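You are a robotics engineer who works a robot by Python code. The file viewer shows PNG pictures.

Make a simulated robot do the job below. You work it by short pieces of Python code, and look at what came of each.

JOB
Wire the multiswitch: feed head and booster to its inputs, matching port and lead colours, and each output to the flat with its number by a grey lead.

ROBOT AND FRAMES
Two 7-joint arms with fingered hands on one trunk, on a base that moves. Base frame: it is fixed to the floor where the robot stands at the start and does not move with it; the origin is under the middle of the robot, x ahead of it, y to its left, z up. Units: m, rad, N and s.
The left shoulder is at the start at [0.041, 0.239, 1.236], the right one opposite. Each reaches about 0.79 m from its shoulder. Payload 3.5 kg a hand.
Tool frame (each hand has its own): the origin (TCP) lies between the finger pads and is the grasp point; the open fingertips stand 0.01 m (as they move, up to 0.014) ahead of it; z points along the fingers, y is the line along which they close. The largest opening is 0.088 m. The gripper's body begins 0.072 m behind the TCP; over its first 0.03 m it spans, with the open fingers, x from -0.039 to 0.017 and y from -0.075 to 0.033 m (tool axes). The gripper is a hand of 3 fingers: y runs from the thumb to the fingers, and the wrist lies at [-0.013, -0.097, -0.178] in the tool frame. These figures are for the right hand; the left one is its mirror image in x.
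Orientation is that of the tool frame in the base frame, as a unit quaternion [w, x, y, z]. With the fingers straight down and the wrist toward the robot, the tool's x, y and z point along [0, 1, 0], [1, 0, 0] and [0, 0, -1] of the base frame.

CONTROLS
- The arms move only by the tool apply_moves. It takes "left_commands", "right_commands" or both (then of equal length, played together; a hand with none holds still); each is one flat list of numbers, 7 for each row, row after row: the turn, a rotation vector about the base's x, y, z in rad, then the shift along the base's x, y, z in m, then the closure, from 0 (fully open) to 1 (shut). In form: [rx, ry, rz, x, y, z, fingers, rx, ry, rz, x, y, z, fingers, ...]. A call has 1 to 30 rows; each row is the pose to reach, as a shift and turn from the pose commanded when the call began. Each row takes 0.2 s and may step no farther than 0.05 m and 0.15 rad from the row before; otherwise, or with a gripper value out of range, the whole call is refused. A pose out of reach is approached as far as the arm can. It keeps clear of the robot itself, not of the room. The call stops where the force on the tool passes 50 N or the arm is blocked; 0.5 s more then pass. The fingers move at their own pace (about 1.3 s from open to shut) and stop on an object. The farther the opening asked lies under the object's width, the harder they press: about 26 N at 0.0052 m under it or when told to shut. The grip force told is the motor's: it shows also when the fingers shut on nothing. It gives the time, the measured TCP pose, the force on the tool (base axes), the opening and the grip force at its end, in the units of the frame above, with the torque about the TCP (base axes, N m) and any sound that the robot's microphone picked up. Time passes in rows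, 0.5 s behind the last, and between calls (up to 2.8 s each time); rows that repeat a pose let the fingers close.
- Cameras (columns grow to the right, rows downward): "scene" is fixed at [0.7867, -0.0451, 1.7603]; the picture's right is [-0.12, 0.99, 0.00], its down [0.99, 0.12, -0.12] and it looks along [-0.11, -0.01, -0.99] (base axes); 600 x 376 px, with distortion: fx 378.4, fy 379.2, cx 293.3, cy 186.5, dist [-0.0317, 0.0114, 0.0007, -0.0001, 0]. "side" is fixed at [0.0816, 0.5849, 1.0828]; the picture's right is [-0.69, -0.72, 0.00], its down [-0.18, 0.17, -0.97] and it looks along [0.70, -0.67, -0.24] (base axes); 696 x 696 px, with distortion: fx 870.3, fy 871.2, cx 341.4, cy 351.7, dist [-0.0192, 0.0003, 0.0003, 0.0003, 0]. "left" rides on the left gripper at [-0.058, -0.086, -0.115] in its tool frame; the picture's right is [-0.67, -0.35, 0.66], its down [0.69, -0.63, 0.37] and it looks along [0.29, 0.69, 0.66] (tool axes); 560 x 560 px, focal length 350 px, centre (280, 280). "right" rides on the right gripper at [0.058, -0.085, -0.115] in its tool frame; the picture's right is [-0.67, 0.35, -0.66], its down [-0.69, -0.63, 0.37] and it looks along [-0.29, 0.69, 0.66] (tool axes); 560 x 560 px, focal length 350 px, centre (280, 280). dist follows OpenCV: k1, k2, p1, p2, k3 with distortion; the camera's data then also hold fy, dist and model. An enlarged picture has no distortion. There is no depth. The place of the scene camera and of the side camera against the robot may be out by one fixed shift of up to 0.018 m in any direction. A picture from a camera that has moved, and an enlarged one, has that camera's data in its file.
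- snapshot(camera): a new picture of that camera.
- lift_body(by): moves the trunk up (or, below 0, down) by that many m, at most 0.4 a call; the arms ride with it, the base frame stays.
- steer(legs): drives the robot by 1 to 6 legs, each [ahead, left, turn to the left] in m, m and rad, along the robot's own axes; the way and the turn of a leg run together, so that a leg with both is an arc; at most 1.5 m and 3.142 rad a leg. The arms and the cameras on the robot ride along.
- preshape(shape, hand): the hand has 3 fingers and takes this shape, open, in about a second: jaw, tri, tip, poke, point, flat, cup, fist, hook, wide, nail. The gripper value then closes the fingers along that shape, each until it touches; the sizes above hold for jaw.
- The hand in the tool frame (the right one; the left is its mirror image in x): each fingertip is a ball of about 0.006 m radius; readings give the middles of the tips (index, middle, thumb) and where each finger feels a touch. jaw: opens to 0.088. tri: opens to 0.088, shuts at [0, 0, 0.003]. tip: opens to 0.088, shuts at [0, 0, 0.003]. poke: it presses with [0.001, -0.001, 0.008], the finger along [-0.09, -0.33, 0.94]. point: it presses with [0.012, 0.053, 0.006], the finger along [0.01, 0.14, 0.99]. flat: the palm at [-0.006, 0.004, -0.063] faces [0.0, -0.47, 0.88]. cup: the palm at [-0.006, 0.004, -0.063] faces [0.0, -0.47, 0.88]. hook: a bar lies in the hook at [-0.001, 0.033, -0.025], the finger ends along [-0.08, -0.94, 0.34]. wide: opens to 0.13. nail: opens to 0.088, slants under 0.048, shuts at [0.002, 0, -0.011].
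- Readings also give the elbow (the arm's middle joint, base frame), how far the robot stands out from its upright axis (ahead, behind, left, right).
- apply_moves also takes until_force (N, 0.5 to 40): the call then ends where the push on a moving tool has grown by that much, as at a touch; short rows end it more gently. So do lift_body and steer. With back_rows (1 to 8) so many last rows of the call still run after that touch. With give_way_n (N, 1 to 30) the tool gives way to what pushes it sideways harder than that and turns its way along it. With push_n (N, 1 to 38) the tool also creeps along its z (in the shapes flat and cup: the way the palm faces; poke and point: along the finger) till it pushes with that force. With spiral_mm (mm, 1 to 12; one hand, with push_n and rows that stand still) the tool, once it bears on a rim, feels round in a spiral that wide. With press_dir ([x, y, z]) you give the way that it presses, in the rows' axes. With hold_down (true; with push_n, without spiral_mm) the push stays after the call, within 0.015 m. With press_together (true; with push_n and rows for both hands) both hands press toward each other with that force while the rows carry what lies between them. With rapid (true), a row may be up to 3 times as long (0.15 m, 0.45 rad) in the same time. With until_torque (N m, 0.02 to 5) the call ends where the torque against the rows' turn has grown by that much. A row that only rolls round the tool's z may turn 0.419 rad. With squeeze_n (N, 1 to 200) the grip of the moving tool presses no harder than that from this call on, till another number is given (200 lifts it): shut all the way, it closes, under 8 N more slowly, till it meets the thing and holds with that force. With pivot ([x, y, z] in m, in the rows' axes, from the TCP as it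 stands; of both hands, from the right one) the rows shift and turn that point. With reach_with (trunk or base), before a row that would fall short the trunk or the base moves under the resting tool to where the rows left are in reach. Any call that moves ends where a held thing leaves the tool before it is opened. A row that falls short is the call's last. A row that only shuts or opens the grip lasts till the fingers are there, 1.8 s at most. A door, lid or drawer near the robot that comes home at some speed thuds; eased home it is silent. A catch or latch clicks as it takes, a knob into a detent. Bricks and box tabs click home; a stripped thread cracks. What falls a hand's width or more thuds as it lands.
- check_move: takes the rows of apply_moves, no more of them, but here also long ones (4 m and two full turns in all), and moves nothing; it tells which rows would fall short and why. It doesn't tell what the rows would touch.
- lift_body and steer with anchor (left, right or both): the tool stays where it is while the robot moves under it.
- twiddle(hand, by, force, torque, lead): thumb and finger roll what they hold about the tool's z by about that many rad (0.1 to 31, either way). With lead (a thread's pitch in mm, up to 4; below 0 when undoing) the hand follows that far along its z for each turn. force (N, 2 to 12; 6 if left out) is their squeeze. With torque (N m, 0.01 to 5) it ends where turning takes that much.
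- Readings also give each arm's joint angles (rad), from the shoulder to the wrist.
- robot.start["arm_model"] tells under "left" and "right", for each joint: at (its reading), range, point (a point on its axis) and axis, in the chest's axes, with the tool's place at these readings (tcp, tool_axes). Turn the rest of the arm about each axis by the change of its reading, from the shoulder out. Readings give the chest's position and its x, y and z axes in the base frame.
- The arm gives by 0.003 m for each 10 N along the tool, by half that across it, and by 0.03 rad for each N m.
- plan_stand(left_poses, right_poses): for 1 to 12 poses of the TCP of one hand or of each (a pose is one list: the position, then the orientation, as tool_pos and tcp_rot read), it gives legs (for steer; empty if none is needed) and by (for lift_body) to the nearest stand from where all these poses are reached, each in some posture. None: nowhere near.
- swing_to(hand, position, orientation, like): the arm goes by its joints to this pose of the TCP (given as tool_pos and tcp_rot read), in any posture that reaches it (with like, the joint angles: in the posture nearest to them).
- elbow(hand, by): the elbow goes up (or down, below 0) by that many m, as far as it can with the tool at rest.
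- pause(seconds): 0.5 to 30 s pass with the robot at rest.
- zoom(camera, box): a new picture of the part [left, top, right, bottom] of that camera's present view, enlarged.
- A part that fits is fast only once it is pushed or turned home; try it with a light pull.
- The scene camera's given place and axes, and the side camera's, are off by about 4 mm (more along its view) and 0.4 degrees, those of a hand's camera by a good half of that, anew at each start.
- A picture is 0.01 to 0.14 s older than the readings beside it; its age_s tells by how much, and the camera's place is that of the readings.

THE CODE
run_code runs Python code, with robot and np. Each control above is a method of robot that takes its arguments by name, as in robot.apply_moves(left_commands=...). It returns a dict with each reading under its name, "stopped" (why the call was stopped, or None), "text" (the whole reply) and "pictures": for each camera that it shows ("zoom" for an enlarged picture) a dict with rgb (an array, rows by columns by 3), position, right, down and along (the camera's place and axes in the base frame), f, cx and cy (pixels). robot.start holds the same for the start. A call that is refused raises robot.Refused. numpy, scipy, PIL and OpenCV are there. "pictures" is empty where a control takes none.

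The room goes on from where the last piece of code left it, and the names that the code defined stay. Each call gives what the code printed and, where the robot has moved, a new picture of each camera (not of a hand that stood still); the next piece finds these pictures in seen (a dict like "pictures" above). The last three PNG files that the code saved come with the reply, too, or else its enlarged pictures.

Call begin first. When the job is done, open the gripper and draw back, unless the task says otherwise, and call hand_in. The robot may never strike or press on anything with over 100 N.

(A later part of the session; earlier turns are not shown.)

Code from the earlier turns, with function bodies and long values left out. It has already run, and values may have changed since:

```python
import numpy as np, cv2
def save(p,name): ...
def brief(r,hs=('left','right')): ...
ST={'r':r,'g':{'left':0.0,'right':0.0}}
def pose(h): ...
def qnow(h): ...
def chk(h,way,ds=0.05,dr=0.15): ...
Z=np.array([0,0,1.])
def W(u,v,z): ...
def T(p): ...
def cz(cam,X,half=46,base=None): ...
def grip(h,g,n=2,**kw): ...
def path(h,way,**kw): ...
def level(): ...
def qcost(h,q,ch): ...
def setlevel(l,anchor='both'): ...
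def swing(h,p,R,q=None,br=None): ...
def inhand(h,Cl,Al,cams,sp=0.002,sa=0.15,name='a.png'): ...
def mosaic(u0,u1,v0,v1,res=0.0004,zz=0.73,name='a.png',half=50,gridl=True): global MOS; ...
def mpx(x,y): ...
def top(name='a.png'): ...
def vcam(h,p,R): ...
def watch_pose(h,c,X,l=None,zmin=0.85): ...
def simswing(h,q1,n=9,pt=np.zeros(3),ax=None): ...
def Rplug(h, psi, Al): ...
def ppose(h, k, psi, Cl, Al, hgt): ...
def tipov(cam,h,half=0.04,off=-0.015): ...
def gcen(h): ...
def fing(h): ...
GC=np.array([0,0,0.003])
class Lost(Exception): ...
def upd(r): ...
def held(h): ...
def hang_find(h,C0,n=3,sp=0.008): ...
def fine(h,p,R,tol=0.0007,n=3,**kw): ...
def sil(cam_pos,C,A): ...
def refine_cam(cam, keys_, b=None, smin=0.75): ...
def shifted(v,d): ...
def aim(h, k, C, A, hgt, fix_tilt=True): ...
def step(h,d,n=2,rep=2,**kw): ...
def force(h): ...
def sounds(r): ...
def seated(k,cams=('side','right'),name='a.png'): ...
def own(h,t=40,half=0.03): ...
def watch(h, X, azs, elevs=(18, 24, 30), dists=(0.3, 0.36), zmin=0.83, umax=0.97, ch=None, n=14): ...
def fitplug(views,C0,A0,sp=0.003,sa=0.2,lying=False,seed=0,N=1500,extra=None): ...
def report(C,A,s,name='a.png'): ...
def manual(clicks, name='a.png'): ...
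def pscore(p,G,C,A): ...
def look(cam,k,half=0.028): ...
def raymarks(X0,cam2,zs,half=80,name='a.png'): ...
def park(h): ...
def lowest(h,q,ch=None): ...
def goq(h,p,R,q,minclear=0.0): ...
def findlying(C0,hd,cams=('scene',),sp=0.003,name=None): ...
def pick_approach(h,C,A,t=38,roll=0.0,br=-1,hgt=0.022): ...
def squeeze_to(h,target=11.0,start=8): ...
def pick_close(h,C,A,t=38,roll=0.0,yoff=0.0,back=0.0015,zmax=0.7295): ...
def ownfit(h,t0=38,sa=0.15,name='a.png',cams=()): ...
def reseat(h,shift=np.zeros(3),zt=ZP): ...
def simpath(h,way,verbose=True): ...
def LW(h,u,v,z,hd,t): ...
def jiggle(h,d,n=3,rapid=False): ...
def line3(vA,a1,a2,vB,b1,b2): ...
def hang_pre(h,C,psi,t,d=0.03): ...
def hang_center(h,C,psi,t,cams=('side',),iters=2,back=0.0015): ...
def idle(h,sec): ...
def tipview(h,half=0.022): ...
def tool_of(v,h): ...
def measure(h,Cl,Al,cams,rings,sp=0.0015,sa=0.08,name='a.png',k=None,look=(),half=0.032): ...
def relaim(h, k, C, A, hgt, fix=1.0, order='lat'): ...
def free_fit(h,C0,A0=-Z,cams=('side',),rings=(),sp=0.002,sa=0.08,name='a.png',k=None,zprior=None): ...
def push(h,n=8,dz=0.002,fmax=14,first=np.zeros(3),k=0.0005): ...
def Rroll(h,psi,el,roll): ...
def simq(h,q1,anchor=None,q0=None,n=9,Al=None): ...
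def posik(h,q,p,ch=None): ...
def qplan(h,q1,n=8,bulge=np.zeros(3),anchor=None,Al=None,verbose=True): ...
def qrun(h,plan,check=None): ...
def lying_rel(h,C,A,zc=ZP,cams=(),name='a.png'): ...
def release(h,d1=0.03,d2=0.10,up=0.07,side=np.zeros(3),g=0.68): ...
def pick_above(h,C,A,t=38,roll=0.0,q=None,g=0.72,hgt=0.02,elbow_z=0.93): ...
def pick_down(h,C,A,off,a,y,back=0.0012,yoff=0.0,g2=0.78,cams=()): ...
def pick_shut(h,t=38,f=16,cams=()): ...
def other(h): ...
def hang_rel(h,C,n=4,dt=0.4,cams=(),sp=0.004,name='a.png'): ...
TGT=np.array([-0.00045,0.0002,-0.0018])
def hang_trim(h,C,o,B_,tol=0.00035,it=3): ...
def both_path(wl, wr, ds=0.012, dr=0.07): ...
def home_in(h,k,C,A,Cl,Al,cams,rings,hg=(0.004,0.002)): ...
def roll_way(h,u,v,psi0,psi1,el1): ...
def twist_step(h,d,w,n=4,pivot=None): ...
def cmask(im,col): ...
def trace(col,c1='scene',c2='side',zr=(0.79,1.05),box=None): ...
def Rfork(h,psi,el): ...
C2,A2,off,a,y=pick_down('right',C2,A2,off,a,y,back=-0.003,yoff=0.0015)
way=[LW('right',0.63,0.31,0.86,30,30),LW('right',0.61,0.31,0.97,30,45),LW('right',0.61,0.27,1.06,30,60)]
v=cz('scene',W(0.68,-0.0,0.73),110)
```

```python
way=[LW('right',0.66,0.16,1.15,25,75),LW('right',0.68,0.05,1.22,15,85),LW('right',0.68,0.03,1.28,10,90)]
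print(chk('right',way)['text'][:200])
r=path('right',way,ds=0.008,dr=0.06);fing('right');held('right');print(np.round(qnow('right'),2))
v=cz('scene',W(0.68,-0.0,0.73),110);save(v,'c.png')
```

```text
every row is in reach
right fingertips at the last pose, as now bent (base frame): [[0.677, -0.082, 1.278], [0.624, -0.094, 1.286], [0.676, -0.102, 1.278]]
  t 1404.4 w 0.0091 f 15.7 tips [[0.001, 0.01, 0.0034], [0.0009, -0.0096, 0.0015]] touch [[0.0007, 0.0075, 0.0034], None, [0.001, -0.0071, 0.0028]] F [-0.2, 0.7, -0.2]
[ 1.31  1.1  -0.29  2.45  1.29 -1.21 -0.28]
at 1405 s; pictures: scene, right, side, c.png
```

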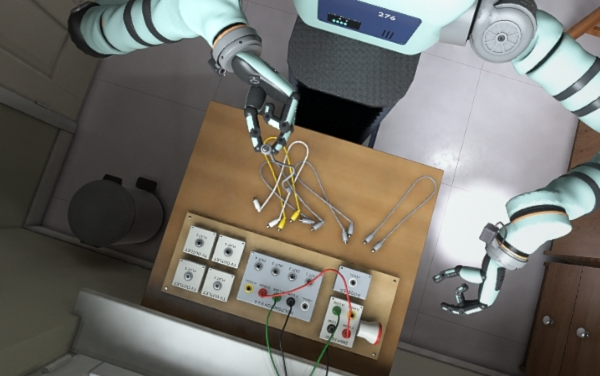

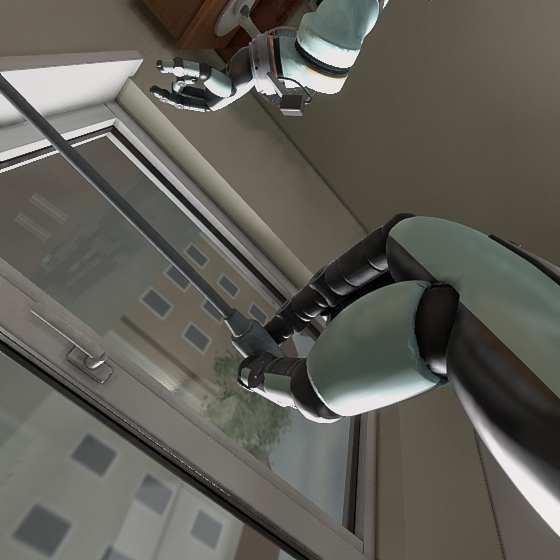

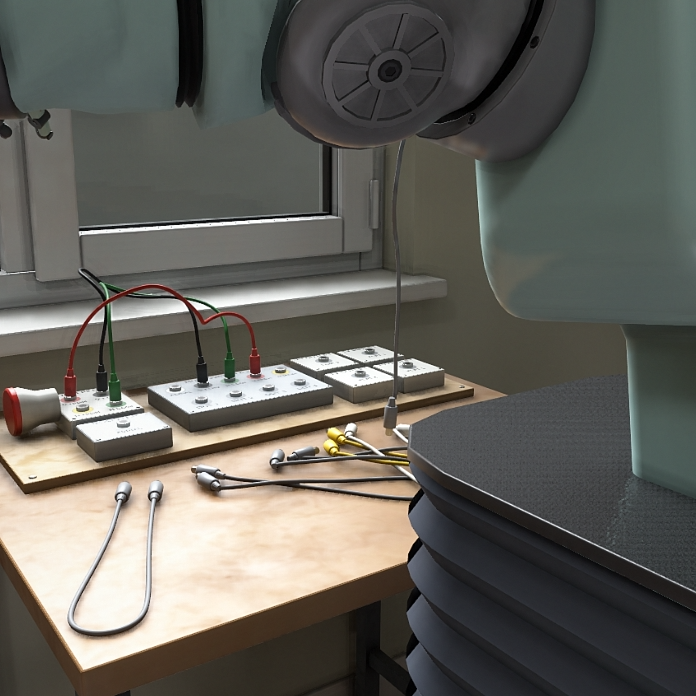

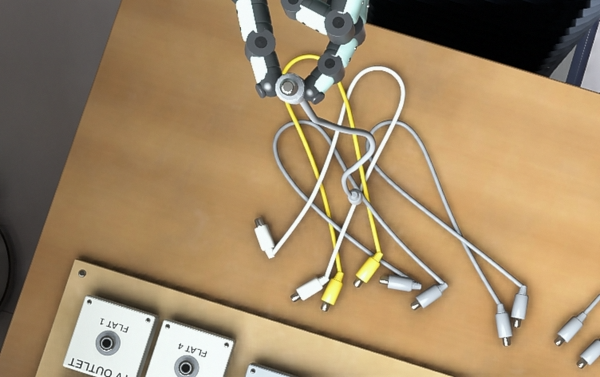

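```python
way=[LW('right',0.78,-0.10,1.28,0,85),LW('right',0.775,-0.10,1.245,0,80),LW('right',0.72,-0.10,1.20,0,65),LW('right',0.66,-0.10,1.13,0,45),LW('right',0.61,-0.11,1.05,0,25),LW('right',0.575,-0.135,0.98,0,15),LW('right',0.59,-0.17,0.92,0,12),LW('right',0.65,-0.185,0.85,0,10),LW('right',0.71,-0.18,0.78,0,8),LW('right',0.735,-0.175,0.74,0,8)]
simpath('right',way);c=chk('right',way)['text'];print(c[:300])
if c.startswith('every'):
    r=path('right',way[:1],ds=0.008);idle('right',2);r=path('right',way[1:],ds=0.012,dr=0.07);fing('right');held('right')
    v=cz('scene',W(0.68,-0.1,0.73),110);save(v,'c.png')
```

```text
[ 0.78 -0.1   1.28] [ 1.05  1.28 -0.11  2.11  1.52 -0.99 -0.76] err 0.0 clear 0.422 elbow [ 0.48 -0.38  1.13]
   [ 0.77 -0.1   1.25] [ 0.98  1.3  -0.11  2.16  1.54 -1.   -0.71] err 0.0 clear 0.439 elbow [ 0.47 -0.39  1.12]
   [ 0.72 -0.1   1.2 ] [ 0.88  1.47 -0.05  2.28  1.78 -1.07 -0.53] err 0.0 clear 0.427 elbow [ 0.43 -0.41  1.15]
   [ 0.66 -0.1   1.13] [ 0.68  1.6   0.04  2.38  2.05 -1.11 -0.43] err 0.0 clear 0.373 elbow [ 0.39 -0.42  1.17]
   [ 0.61 -0.11  1.05] [ 0.42  1.62  0.1   2.41  2.24 -1.17 -0.42] err 0.0 clear 0.293 elbow [ 0.37 -0.43  1.16]
   [ 0.57 -0.14  0.98] [ 0.09  1.52  0.21  2.43  2.24 -1.25 -0.49] err 0.0 clear 0.223 elbow [ 0.34 -0.43  1.12]
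   [ 0.59 -0.17  0.92] [ 0.04  1.41  0.08  2.28  2.19 -1.3  -0.67] err 0.0 clear 0.163 elbow [ 0.33 -0.43  1.08]
   [ 0.65 -0.18  0.85] [ 0.3   1.23 -0.24  1.97  2.11 -1.37 -0.79] err 0.0 clear 0.093 elbow [ 0.37 -0.41  1.03]
   [ 0.71 -0.18  0.78] [ 0.5   1.   -0.41  1.61  2.03 -1.44 -0.92] err 0.0 clear 0.023 elbow [ 0.42 -0.36  0.98]
   [ 0.74 -0.17  0.74] [ 0.56  0.88 -0.45  1.42  1.98 -1.44 -1.03] err 0.0 clear -0.017 elbow [ 0.45 -0.34  0.96]
every row is in reach
right fingertips at the last pose, as now bent (base frame): [[0.691, -0.295, 0.736], [0.689, -0.307, 0.789], [0.687, -0.315, 0.737]]
  t 1428.4 w 0.0079 f 15.5 tips [[0.0002, 0.0092, 0.0029], [0.0, -0.0096, 0.0026]] touch [[0.0001, 0.0074, 0.0031], None, [0.0003, -0.0064, 0.0017]] F [-0.1, -0.1, -0.4]
at 1429 s; pictures: scene, right, side, c.png
```

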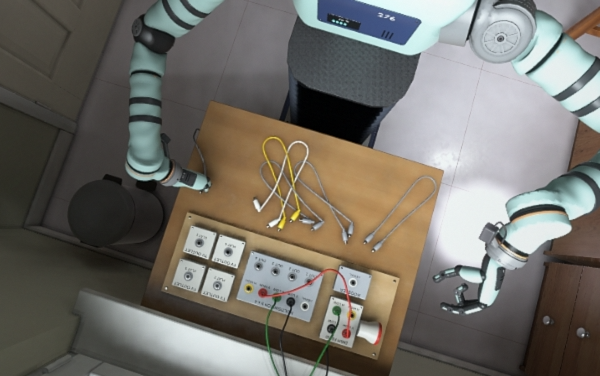

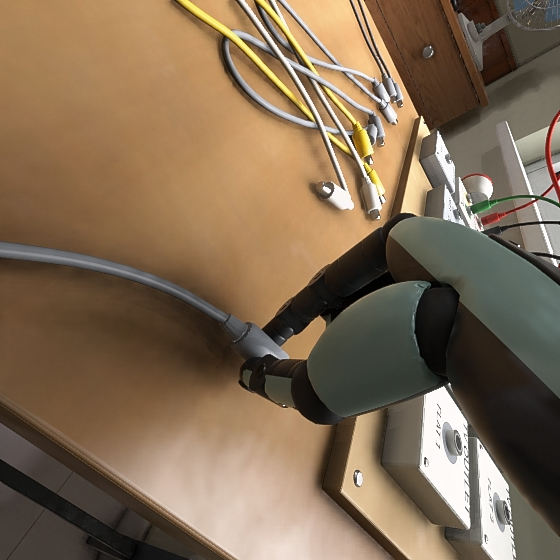

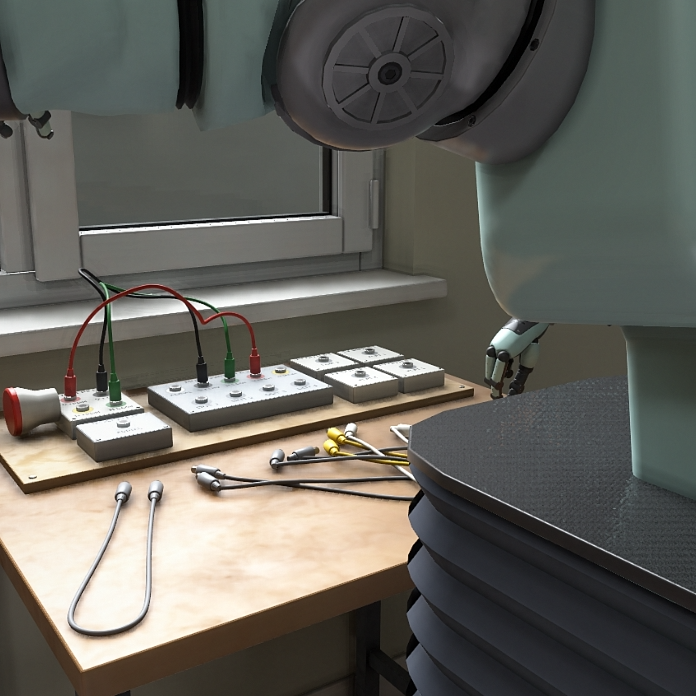

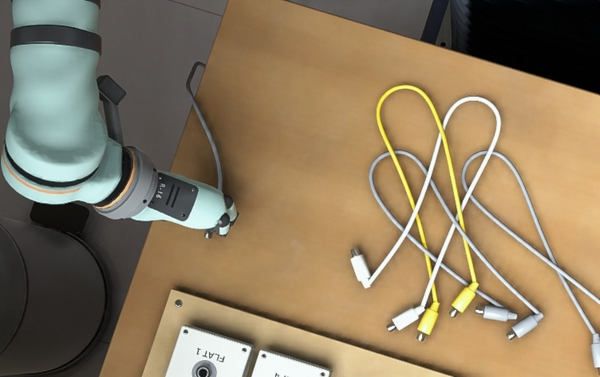

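```python
import inspect
a=robot.snapshot(camera='scene'); b=robot.snapshot(camera='side')
from PIL import Image
Image.fromarray(a['pictures']['scene']['rgb']).resize((1200,752)).save('s.png')
Image.fromarray(b['pictures']['side']['rgb']).save('sd.png')
```

```text
at 1432 s; pictures: s.png, sd.png
```

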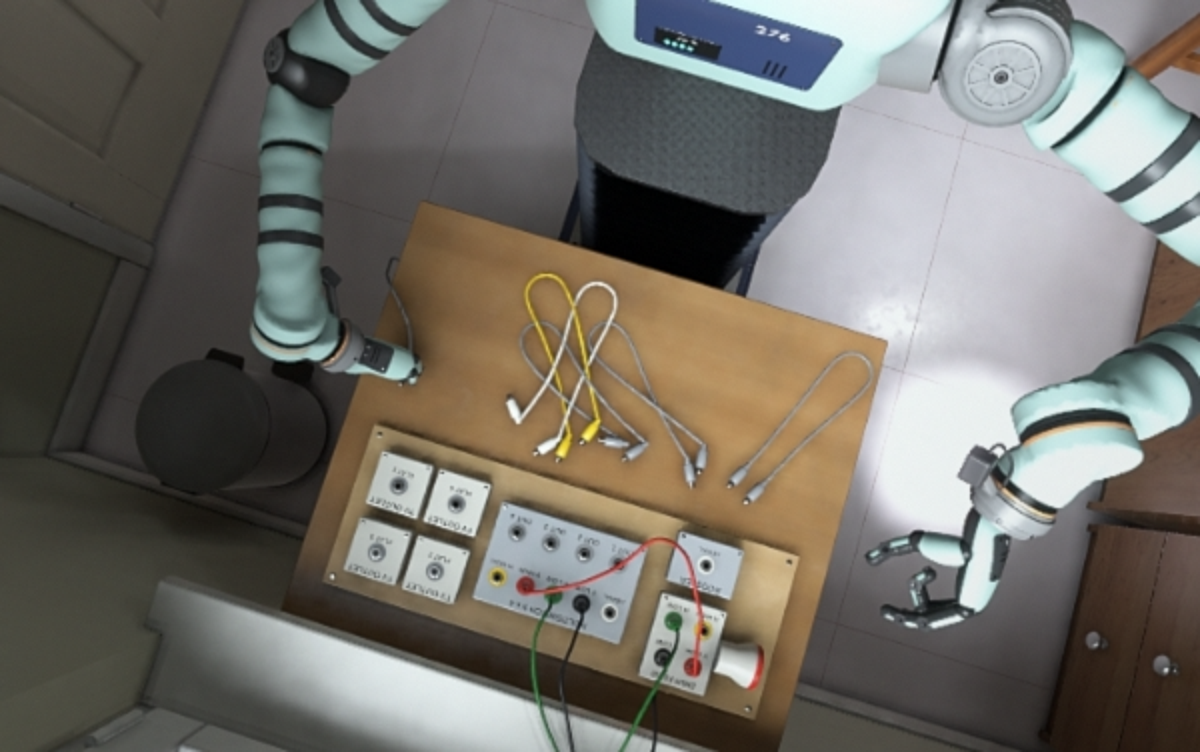

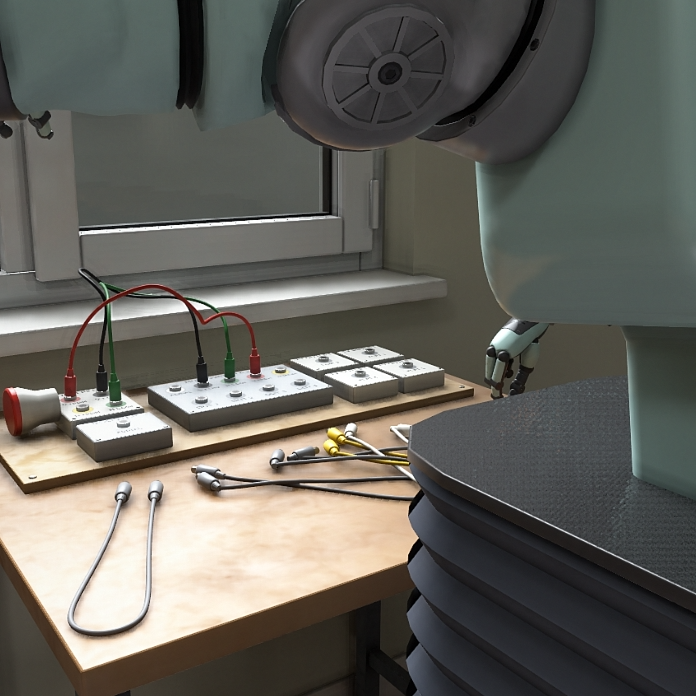

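```python
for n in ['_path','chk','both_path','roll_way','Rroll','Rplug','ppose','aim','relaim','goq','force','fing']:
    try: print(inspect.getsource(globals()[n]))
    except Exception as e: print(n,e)
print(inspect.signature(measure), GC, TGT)
brief(ST['r']); print(T(pose('right')[0]), ST['g'], level())
```

```text
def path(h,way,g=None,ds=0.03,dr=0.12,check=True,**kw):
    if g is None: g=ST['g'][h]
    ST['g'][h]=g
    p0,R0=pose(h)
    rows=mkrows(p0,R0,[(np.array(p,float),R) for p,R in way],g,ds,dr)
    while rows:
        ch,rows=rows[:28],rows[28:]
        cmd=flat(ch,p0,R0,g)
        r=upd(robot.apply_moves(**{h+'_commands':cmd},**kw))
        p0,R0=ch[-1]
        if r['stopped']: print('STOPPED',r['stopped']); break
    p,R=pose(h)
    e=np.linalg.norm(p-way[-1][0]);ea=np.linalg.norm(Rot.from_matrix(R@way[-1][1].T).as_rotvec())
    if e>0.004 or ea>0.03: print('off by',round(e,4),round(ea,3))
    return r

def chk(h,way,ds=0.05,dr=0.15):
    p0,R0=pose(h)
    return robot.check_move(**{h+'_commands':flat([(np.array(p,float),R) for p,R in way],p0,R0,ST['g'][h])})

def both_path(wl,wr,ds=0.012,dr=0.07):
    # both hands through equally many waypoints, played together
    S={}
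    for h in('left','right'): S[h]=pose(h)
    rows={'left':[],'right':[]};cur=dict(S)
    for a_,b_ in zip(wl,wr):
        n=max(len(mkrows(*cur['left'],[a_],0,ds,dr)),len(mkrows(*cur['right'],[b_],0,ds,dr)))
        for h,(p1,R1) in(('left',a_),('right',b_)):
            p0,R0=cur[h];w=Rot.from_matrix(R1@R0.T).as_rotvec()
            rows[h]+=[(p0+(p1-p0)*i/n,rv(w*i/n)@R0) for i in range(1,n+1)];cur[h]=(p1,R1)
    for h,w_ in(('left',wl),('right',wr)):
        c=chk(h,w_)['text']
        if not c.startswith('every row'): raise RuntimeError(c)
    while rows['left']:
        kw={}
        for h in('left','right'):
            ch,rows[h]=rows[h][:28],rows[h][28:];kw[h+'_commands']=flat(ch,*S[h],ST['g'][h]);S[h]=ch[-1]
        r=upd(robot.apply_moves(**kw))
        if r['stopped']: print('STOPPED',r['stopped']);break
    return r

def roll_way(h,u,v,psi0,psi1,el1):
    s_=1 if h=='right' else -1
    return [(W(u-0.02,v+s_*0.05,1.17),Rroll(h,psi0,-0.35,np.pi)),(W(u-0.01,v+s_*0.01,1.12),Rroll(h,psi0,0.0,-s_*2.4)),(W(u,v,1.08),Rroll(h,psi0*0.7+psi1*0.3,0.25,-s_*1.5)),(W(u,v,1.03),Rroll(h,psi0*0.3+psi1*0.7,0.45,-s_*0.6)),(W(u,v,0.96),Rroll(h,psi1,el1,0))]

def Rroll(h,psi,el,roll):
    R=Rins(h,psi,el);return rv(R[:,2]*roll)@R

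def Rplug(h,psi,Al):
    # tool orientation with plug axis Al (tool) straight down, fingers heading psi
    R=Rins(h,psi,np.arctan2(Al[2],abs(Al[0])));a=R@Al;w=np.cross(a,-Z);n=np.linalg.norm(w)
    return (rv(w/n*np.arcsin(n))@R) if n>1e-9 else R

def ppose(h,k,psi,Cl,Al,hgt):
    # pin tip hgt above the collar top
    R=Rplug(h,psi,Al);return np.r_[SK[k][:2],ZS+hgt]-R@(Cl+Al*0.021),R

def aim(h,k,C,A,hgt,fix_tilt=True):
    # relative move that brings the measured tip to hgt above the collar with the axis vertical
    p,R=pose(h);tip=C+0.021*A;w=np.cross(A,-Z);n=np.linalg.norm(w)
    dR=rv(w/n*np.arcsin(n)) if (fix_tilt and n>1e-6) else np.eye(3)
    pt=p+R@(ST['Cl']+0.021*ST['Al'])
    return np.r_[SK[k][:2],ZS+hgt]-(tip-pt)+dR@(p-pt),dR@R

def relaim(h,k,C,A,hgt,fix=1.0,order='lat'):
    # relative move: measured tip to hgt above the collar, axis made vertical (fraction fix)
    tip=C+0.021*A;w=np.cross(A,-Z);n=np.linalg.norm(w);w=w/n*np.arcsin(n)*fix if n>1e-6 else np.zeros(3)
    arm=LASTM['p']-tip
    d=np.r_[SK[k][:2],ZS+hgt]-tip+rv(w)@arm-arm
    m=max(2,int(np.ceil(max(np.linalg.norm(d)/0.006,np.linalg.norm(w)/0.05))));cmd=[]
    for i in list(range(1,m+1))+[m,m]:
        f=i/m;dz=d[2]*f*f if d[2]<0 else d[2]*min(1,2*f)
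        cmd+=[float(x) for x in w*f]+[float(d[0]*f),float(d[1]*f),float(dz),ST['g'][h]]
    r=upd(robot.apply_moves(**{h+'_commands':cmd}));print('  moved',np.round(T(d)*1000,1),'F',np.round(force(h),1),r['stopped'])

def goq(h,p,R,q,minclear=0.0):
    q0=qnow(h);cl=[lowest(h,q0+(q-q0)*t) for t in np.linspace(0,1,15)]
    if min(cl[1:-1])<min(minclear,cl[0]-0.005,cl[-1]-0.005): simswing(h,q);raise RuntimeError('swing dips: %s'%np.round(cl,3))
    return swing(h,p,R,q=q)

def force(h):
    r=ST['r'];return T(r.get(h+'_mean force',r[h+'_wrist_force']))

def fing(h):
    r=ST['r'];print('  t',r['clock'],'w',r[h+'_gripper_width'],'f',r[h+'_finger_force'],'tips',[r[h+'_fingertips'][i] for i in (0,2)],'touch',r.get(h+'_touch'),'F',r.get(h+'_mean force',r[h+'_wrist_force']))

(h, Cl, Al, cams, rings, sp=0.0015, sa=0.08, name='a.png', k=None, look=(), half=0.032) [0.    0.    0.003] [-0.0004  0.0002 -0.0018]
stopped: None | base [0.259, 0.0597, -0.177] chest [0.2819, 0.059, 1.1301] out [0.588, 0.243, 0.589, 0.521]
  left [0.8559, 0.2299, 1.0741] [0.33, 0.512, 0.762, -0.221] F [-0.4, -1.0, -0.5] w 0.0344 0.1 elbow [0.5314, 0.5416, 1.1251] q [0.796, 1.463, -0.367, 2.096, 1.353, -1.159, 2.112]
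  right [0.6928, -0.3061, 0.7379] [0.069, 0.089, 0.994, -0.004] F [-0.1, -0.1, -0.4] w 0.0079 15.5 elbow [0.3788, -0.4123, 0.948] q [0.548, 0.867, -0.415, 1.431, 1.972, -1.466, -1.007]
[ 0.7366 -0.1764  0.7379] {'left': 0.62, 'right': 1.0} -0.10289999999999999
at 1432 s; pictures: none, as the robot has not moved
```

```python
h='right'
way=[LW(h,0.72,-0.185,0.80,0,20),LW(h,0.70,-0.20,0.95,10,55),LW(h,0.70,-0.20,1.12,15,90),LW(h,0.70,-0.20,1.30,20,115),LW(h,0.76,0.0,1.33,15,123),LW(h,0.76,0.24,1.30,10,123)]
simpath(h,way);print(chk(h,way)['text'])
print([j['range'] for j in robot.start['arm_model']['right']['joints']] if 'joints' in robot.start['arm_model']['right'] else robot.start['arm_model']['right'])
```

```text
[ 0.72 -0.18  0.8 ] [ 0.37  1.   -0.26  1.76  1.9  -1.33 -1.01] err 0.0 clear 0.043 elbow [ 0.4  -0.37  0.96]
   [ 0.7  -0.2   0.95] [ 0.05  1.01  0.27  2.11  2.04 -1.19 -1.47] err 0.0 clear 0.193 elbow [ 0.32 -0.39  0.97]
   [ 0.7  -0.2   1.12] [ 0.18  0.85  0.57  2.18  2.25 -1.16 -1.79] err 0.0 clear 0.363 elbow [ 0.34 -0.37  0.94]
   [ 0.7 -0.2  1.3] [ 0.59  0.9   0.61  2.04  2.37 -1.09 -1.9 ] err 0.0 clear 0.543 elbow [ 0.45 -0.36  0.98]
   [ 0.76 -0.    1.33] [ 1.    0.66 -0.03  2.14  1.27 -0.69 -1.54] err 0.0 clear 0.196 elbow [ 0.56 -0.27  1.  ]
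   [0.76 0.24 1.3 ] [ 1.16 -0.1  -0.36  1.87  0.36 -0.77 -1.42] err 0.0 clear 0.171 elbow [ 0.56 -0.03  0.98]
every row is in reach
right fingertips at the last pose, as now bent (base frame): [[0.793, 0.109, 1.303], [0.745, 0.099, 1.28], [0.792, 0.089, 1.302]]
{'at': [0.29287, -0.12933, 0.03159, 2.28062, 0.7093, -2.33717, 0.8135], 'range': [[-1.15192, 2.96706], [-0.40143, 2.56563], [-2.56563, 2.56563], [0.03491, 2.51327], [-2.86234, 2.86234], [-2.86234, 2.86234], [-3.00197, 3.00197]], 'point': [[0.0373, -0.1731, 0.0011], [0.043, -0.2402, 0.0019], [0.0669, -0.2275, -0.0843], [0.1504, -0.1963, -0.2775], [0.2251, -0.1969, -0.2173], [0.3332, -0.2067, -0.056], [0.3689, -0.2067, -0.0979]], 'axis': [[-0.0006, -0.9554, 0.2955], [-0.9568, -0.0853, -0.2779], [0.2646, 0.1405, -0.9541], [0.0901, -0.9886, -0.1206], [0.5559, -0.0505, 0.8297], [0.8033, -0.5949, 0.0284], [0.6495, 0.0, -0.7604]], 'slides': [False, False, False, False, False, False, False], 'tcp': [0.4408, -0.194, -0.2276], 'tool_axes': [[0.0, 1.0, 0.0], [0.9981, -0.0001, 0.0611], [0.0611, 0.0, -0.9981]]}
at 1435 s; pictures: scene, side
```

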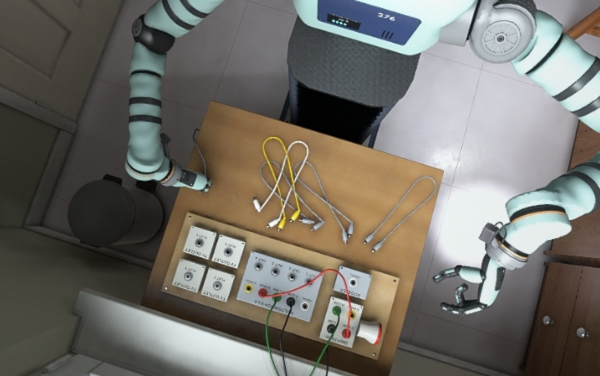

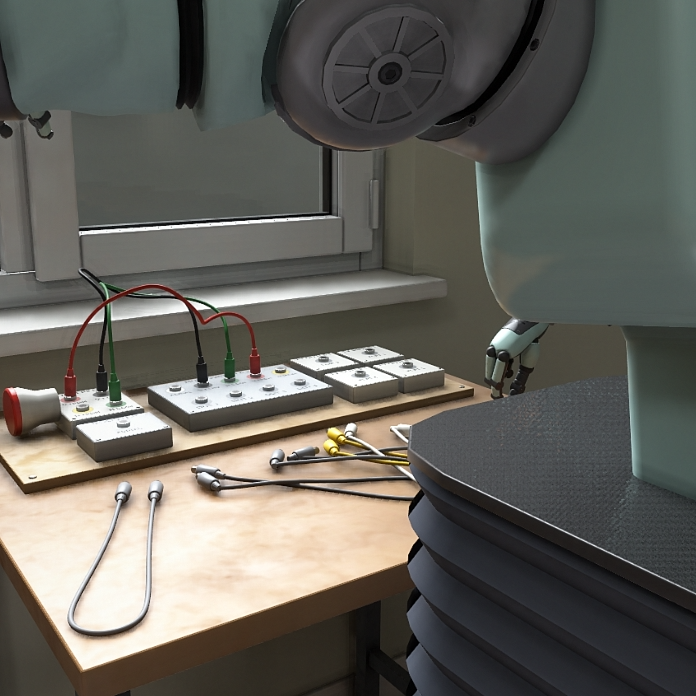

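```python
h='right'
for w in way[:4]:
    r=path(h,[w],ds=0.018,dr=0.08);held(h);print(np.round(T(pose(h)[0]),3),np.round(force(h),1),r[h+'_gripper_width'],r[h+'_finger_force'],np.round(qnow(h),2),sounds(r))
```

```text
[ 0.72  -0.185  0.802] [-0.   0.2 -0.6] 0.0084 16.0 [ 0.37  1.   -0.26  1.77  1.9  -1.32 -1.  ] []
[ 0.7   -0.197  0.95 ] [ 0.2 -0.3 -1.3] 0.0085 16.0 [ 0.05  1.    0.27  2.12  2.03 -1.2  -1.45] []
[ 0.699 -0.202  1.12 ] [0.5 1.5 0. ] 0.0085 15.9 [ 0.18  0.83  0.58  2.18  2.26 -1.18 -1.78] []
[ 0.701 -0.198  1.301] [ 1.  -0.5  0. ] 0.0085 16.3 [ 0.61  0.88  0.61  2.04  2.35 -1.12 -1.87] []
at 1447 s; pictures: scene, right, side
```

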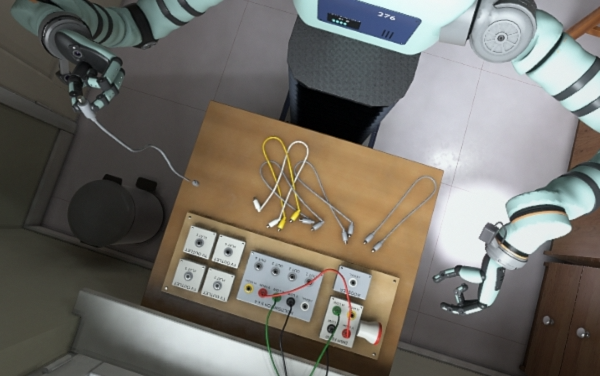

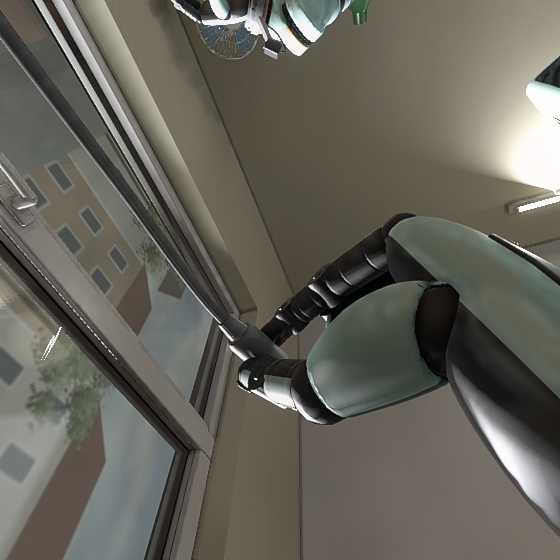

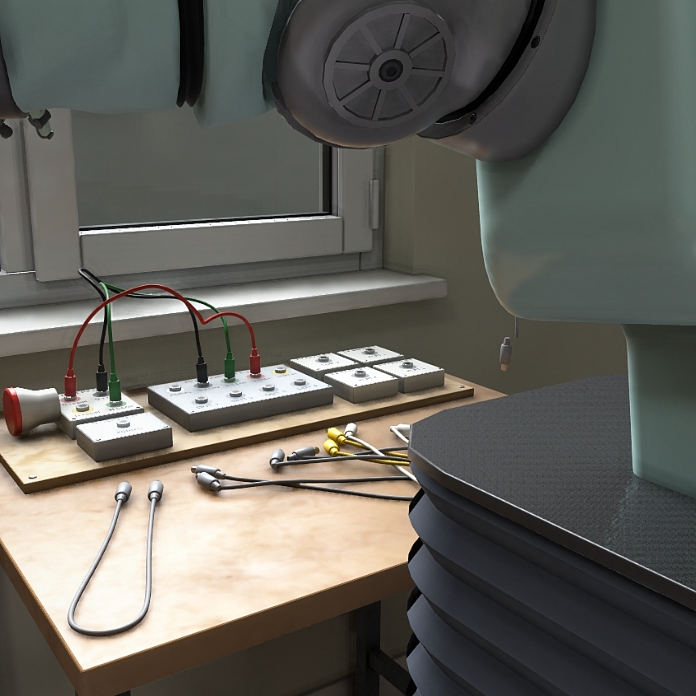

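```python
mosaic(0.48,0.84,-0.26,0.46,0.0006,name='a.png')
```

```text
at 1452 s; pictures: a.png
```

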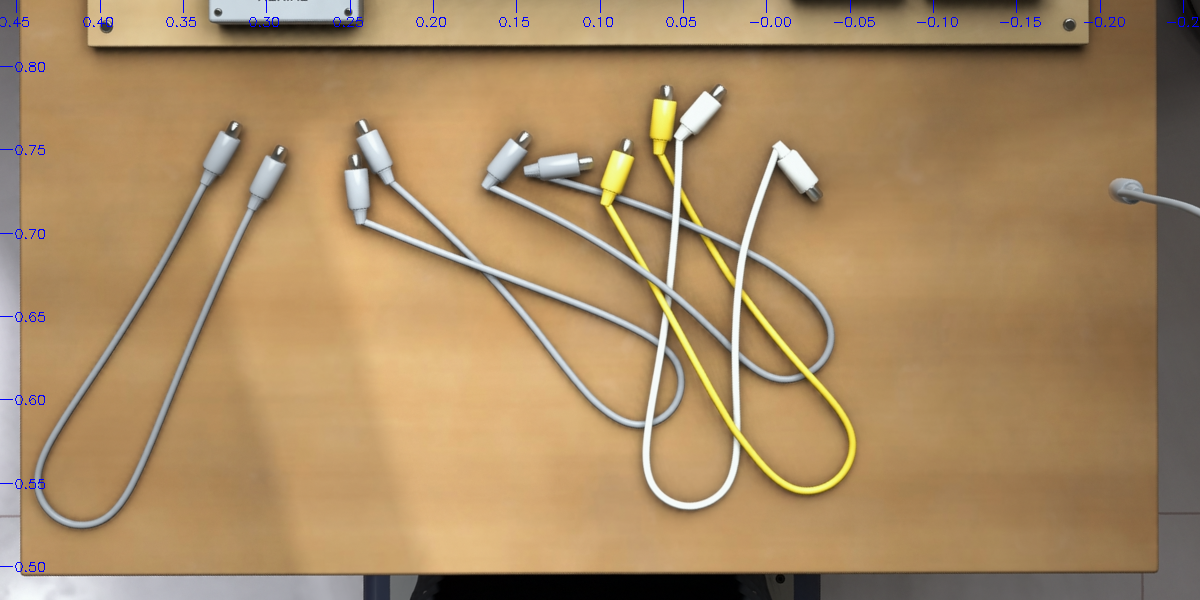

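```python
h='right'
r=path(h,[LW(h,0.75,-0.10,1.275,20,112)],ds=0.008,dr=0.05);idle(h,1.2)
way=[LW(h,0.74,-0.10,1.245,22,110),LW(h,0.71,-0.105,1.21,25,105),LW(h,0.66,-0.11,1.15,30,98)]
simpath(h,way)
r=path(h,way,ds=0.008,dr=0.05);held(h)
mosaic(0.48,0.84,-0.30,0.1,0.0006,name='a.png')
```

```text
[ 0.74 -0.1   1.25] [ 0.65  0.76  0.3   2.14  2.03 -0.95 -1.85] err 0.0 clear 0.282 elbow [ 0.47 -0.32  0.96]
   [ 0.71 -0.11  1.21] [ 0.51  0.78  0.36  2.22  2.15 -1.01 -1.83] err 0.0 clear 0.357 elbow [ 0.44 -0.34  0.95]
   [ 0.66 -0.11  1.15] [ 0.28  0.77  0.45  2.32  2.35 -1.14 -1.86] err 0.0 clear 0.309 elbow [ 0.37 -0.35  0.92]
at 1465 s; pictures: scene, right, side, a.png
```

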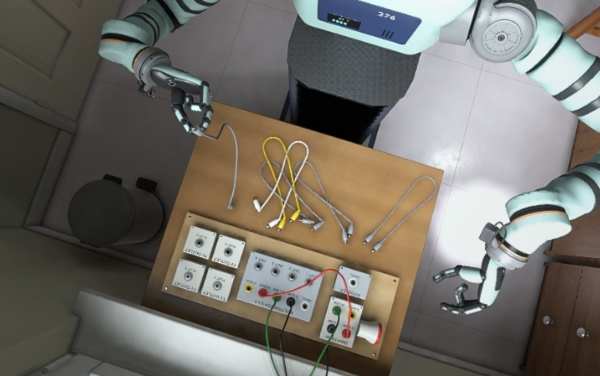

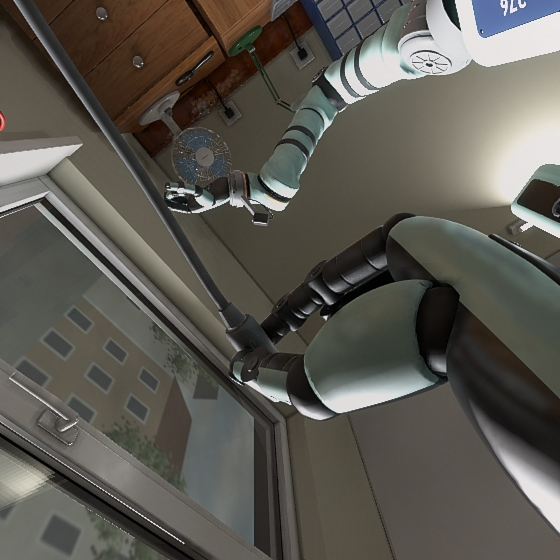

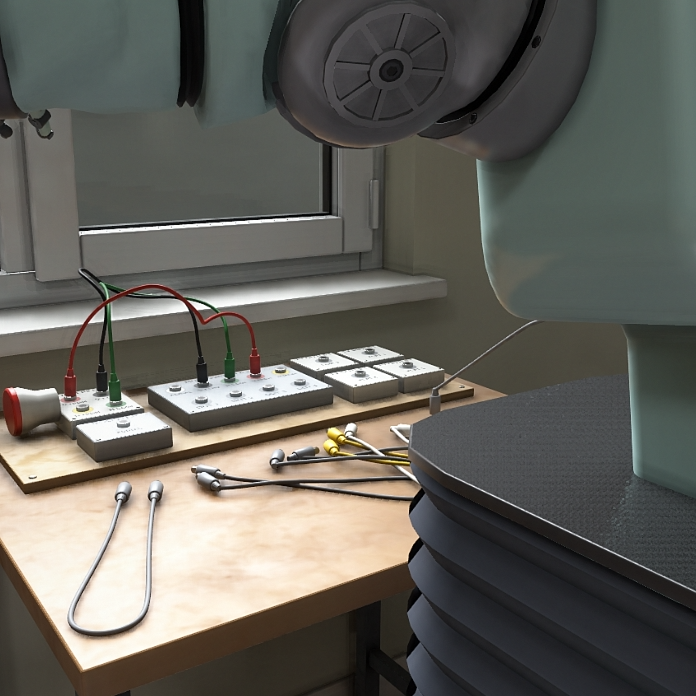

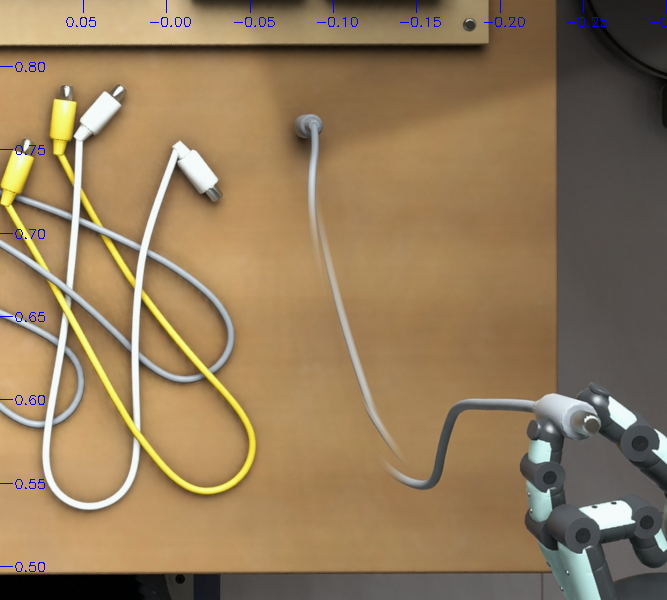

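```python
h='right'
way=[LW(h,0.69,-0.115,1.07,25,85),LW(h,0.735,-0.125,0.97,15,65)]
simpath(h,way)
r=path(h,way,ds=0.008,dr=0.05);held(h);idle(h,0.8)
save(cz('scene',W(0.66,-0.12,0.75),110),'a.png')
```

```text
[ 0.69 -0.12  1.07] [ 0.21  0.8   0.32  2.26  2.18 -1.14 -1.79] err 0.0 clear 0.254 elbow [ 0.36 -0.35  0.92]
   [ 0.74 -0.12  0.97] [ 0.25  0.88  0.08  2.13  1.86 -1.09 -1.51] err 0.0 clear 0.197 elbow [ 0.37 -0.36  0.94]
at 1471 s; pictures: scene, right, side, a.png
```

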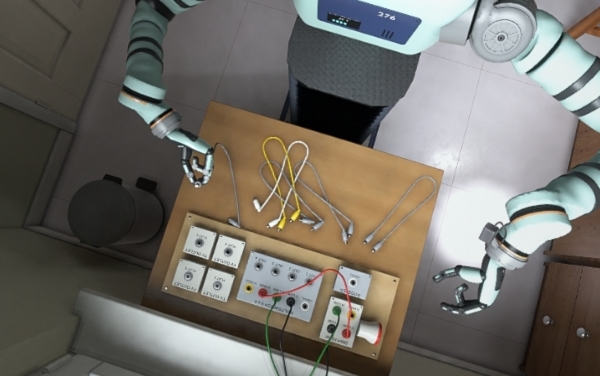

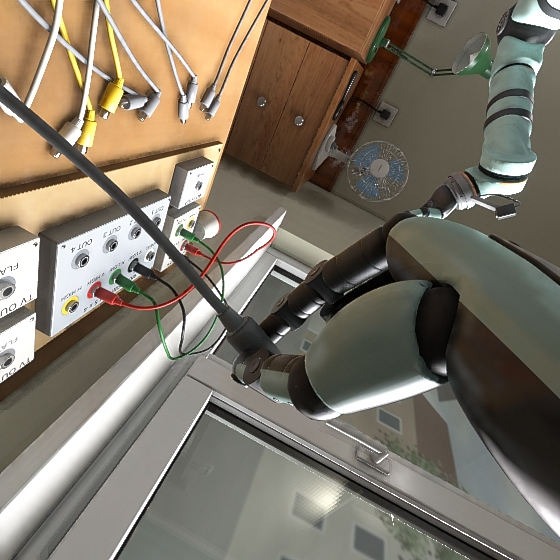

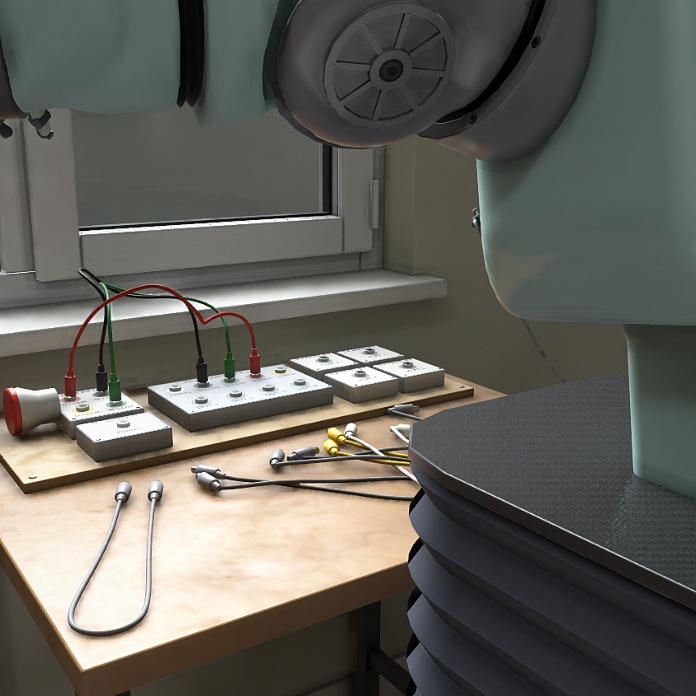

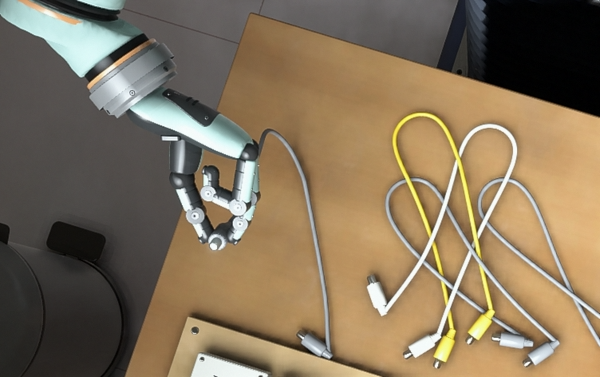

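```python
h='right'
way=[LW(h,0.76,-0.14,0.90,5,48),LW(h,0.765,-0.15,0.83,-5,32)]
simpath(h,way)
r=path(h,way,ds=0.007,dr=0.05);held(h);idle(h,0.8)
save(cz('scene',W(0.66,-0.12,0.75),110),'a.png')
```

```text
[ 0.76 -0.14  0.9 ] [ 0.35  0.92 -0.11  1.99  1.68 -1.12 -1.19] err 0.0 clear 0.143 elbow [ 0.39 -0.36  0.95]
   [ 0.76 -0.15  0.83] [ 0.42  0.9  -0.25  1.84  1.6  -1.18 -0.92] err 0.0 clear 0.073 elbow [ 0.41 -0.35  0.95]
at 1477 s; pictures: scene, right, side, a.png
```

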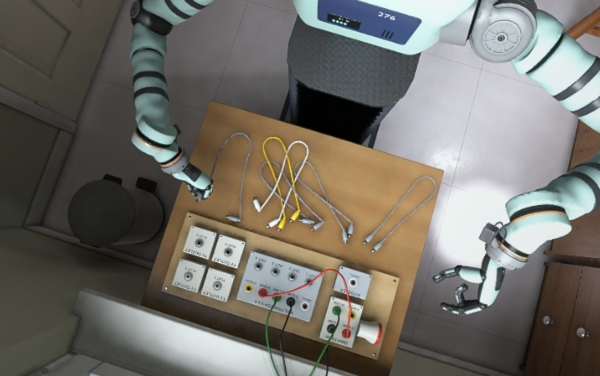

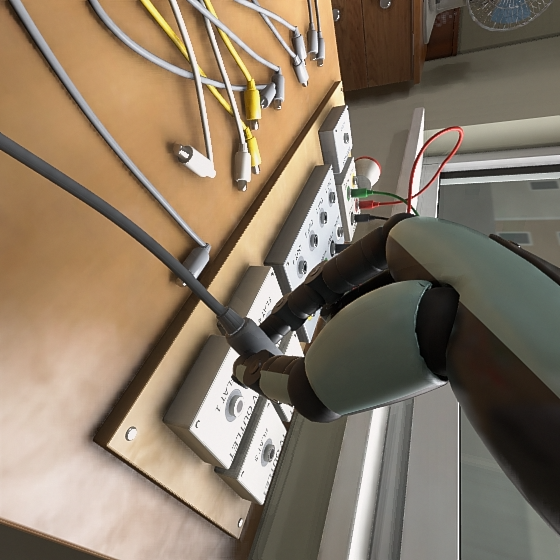

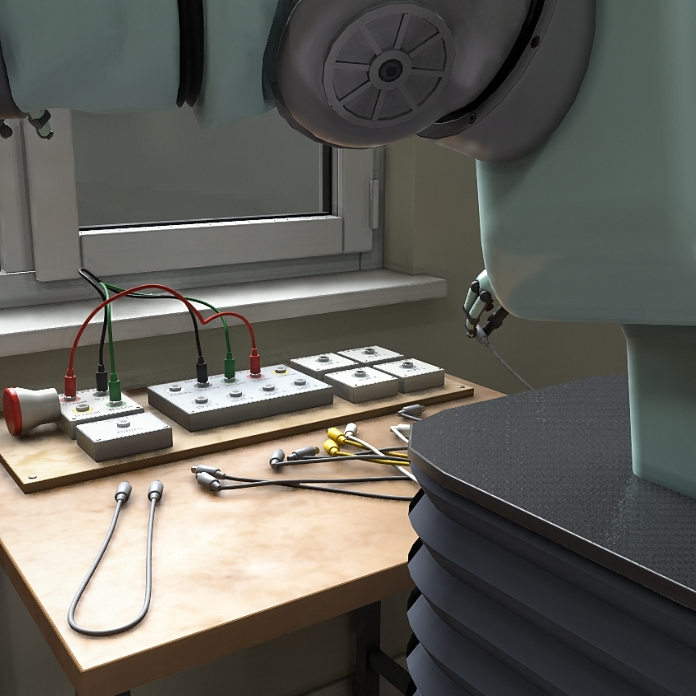

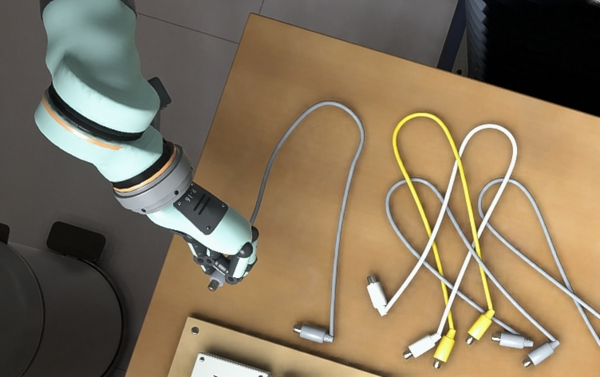

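```python
h='right'
way=[LW(h,0.762,-0.158,0.775,-3,18),LW(h,0.762,-0.16,0.742,-3,9)]
simpath(h,way)
r=path(h,way,ds=0.007,dr=0.05);held(h)
r=step(h,-0.012*Z,n=8,rep=1,until_force=2);print(r['stopped'],T(pose(h)[0]),force(h))
save(cz('scene',W(0.66,-0.12,0.75),110),'a.png')
```

```text
[ 0.76 -0.16  0.78] [ 0.53  0.87 -0.38  1.57  1.81 -1.31 -0.97] err 0.0 clear 0.018 elbow [ 0.44 -0.34  0.95]
   [ 0.76 -0.16  0.74] [ 0.61  0.82 -0.45  1.37  1.91 -1.41 -0.98] err 0.0 clear -0.015 elbow [ 0.46 -0.32  0.95]
stopped in row 9 (right hand): the force on the tool changed by as much as was asked; the commanded pose now lies on the row's line, as far along as the tool got [ 0.7612 -0.1609  0.7309] [ 0.2147 -0.0624  1.7   ]
at 1483 s; pictures: scene, right, side, a.png
```

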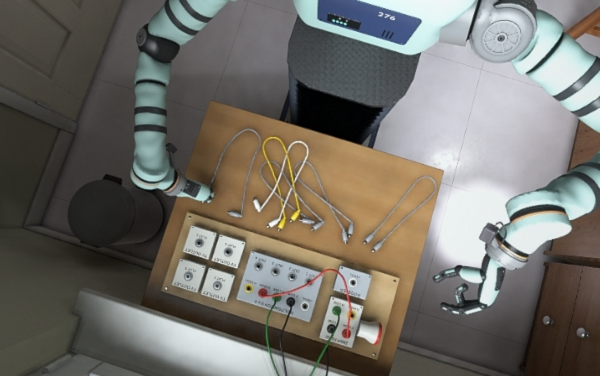

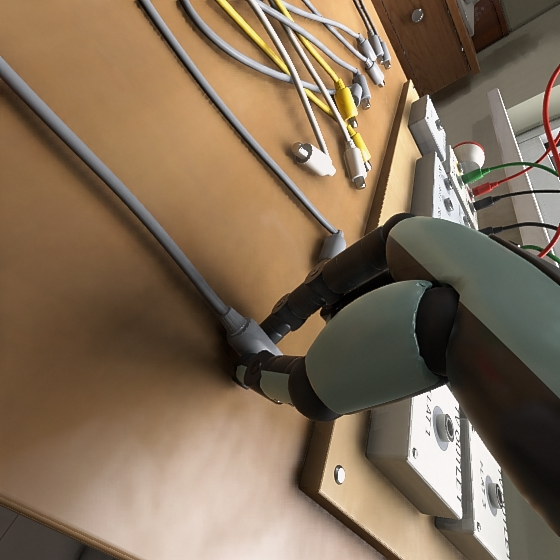

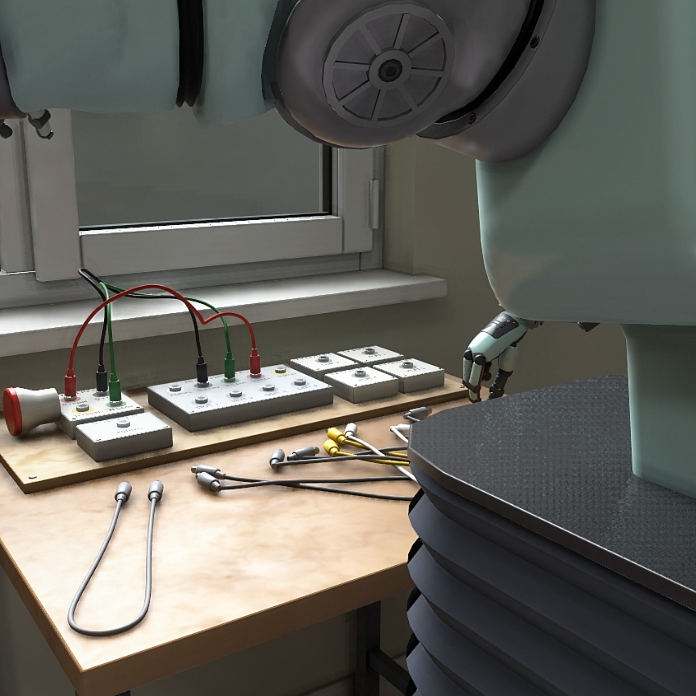

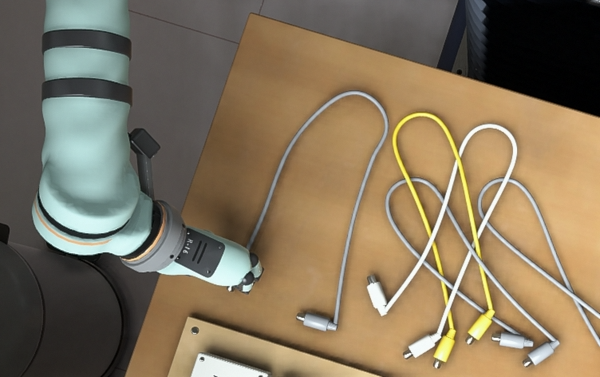

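```python
h='right'
step(h,0.001*Z,n=1,rep=1)
grip(h,0.80,4,squeeze_n=7);fing(h)
grip(h,0.72,3);
p,R=pose(h)
r=path(h,[(p+0.03*Z,R),LW(h,0.75,-0.15,0.88,-5,25)],ds=0.012)
mosaic(0.48,0.84,-0.26,0.30,0.0005,name='a.png')
```

```text
t 1484.8 w 0.0147 f 0.1 tips [[0.0018, 0.0129, 0.0029], [0.003, -0.0142, 0.0028]] touch None F [-0.01, -0.16, 0.7]
at 1489 s; pictures: scene, right, side, a.png
```

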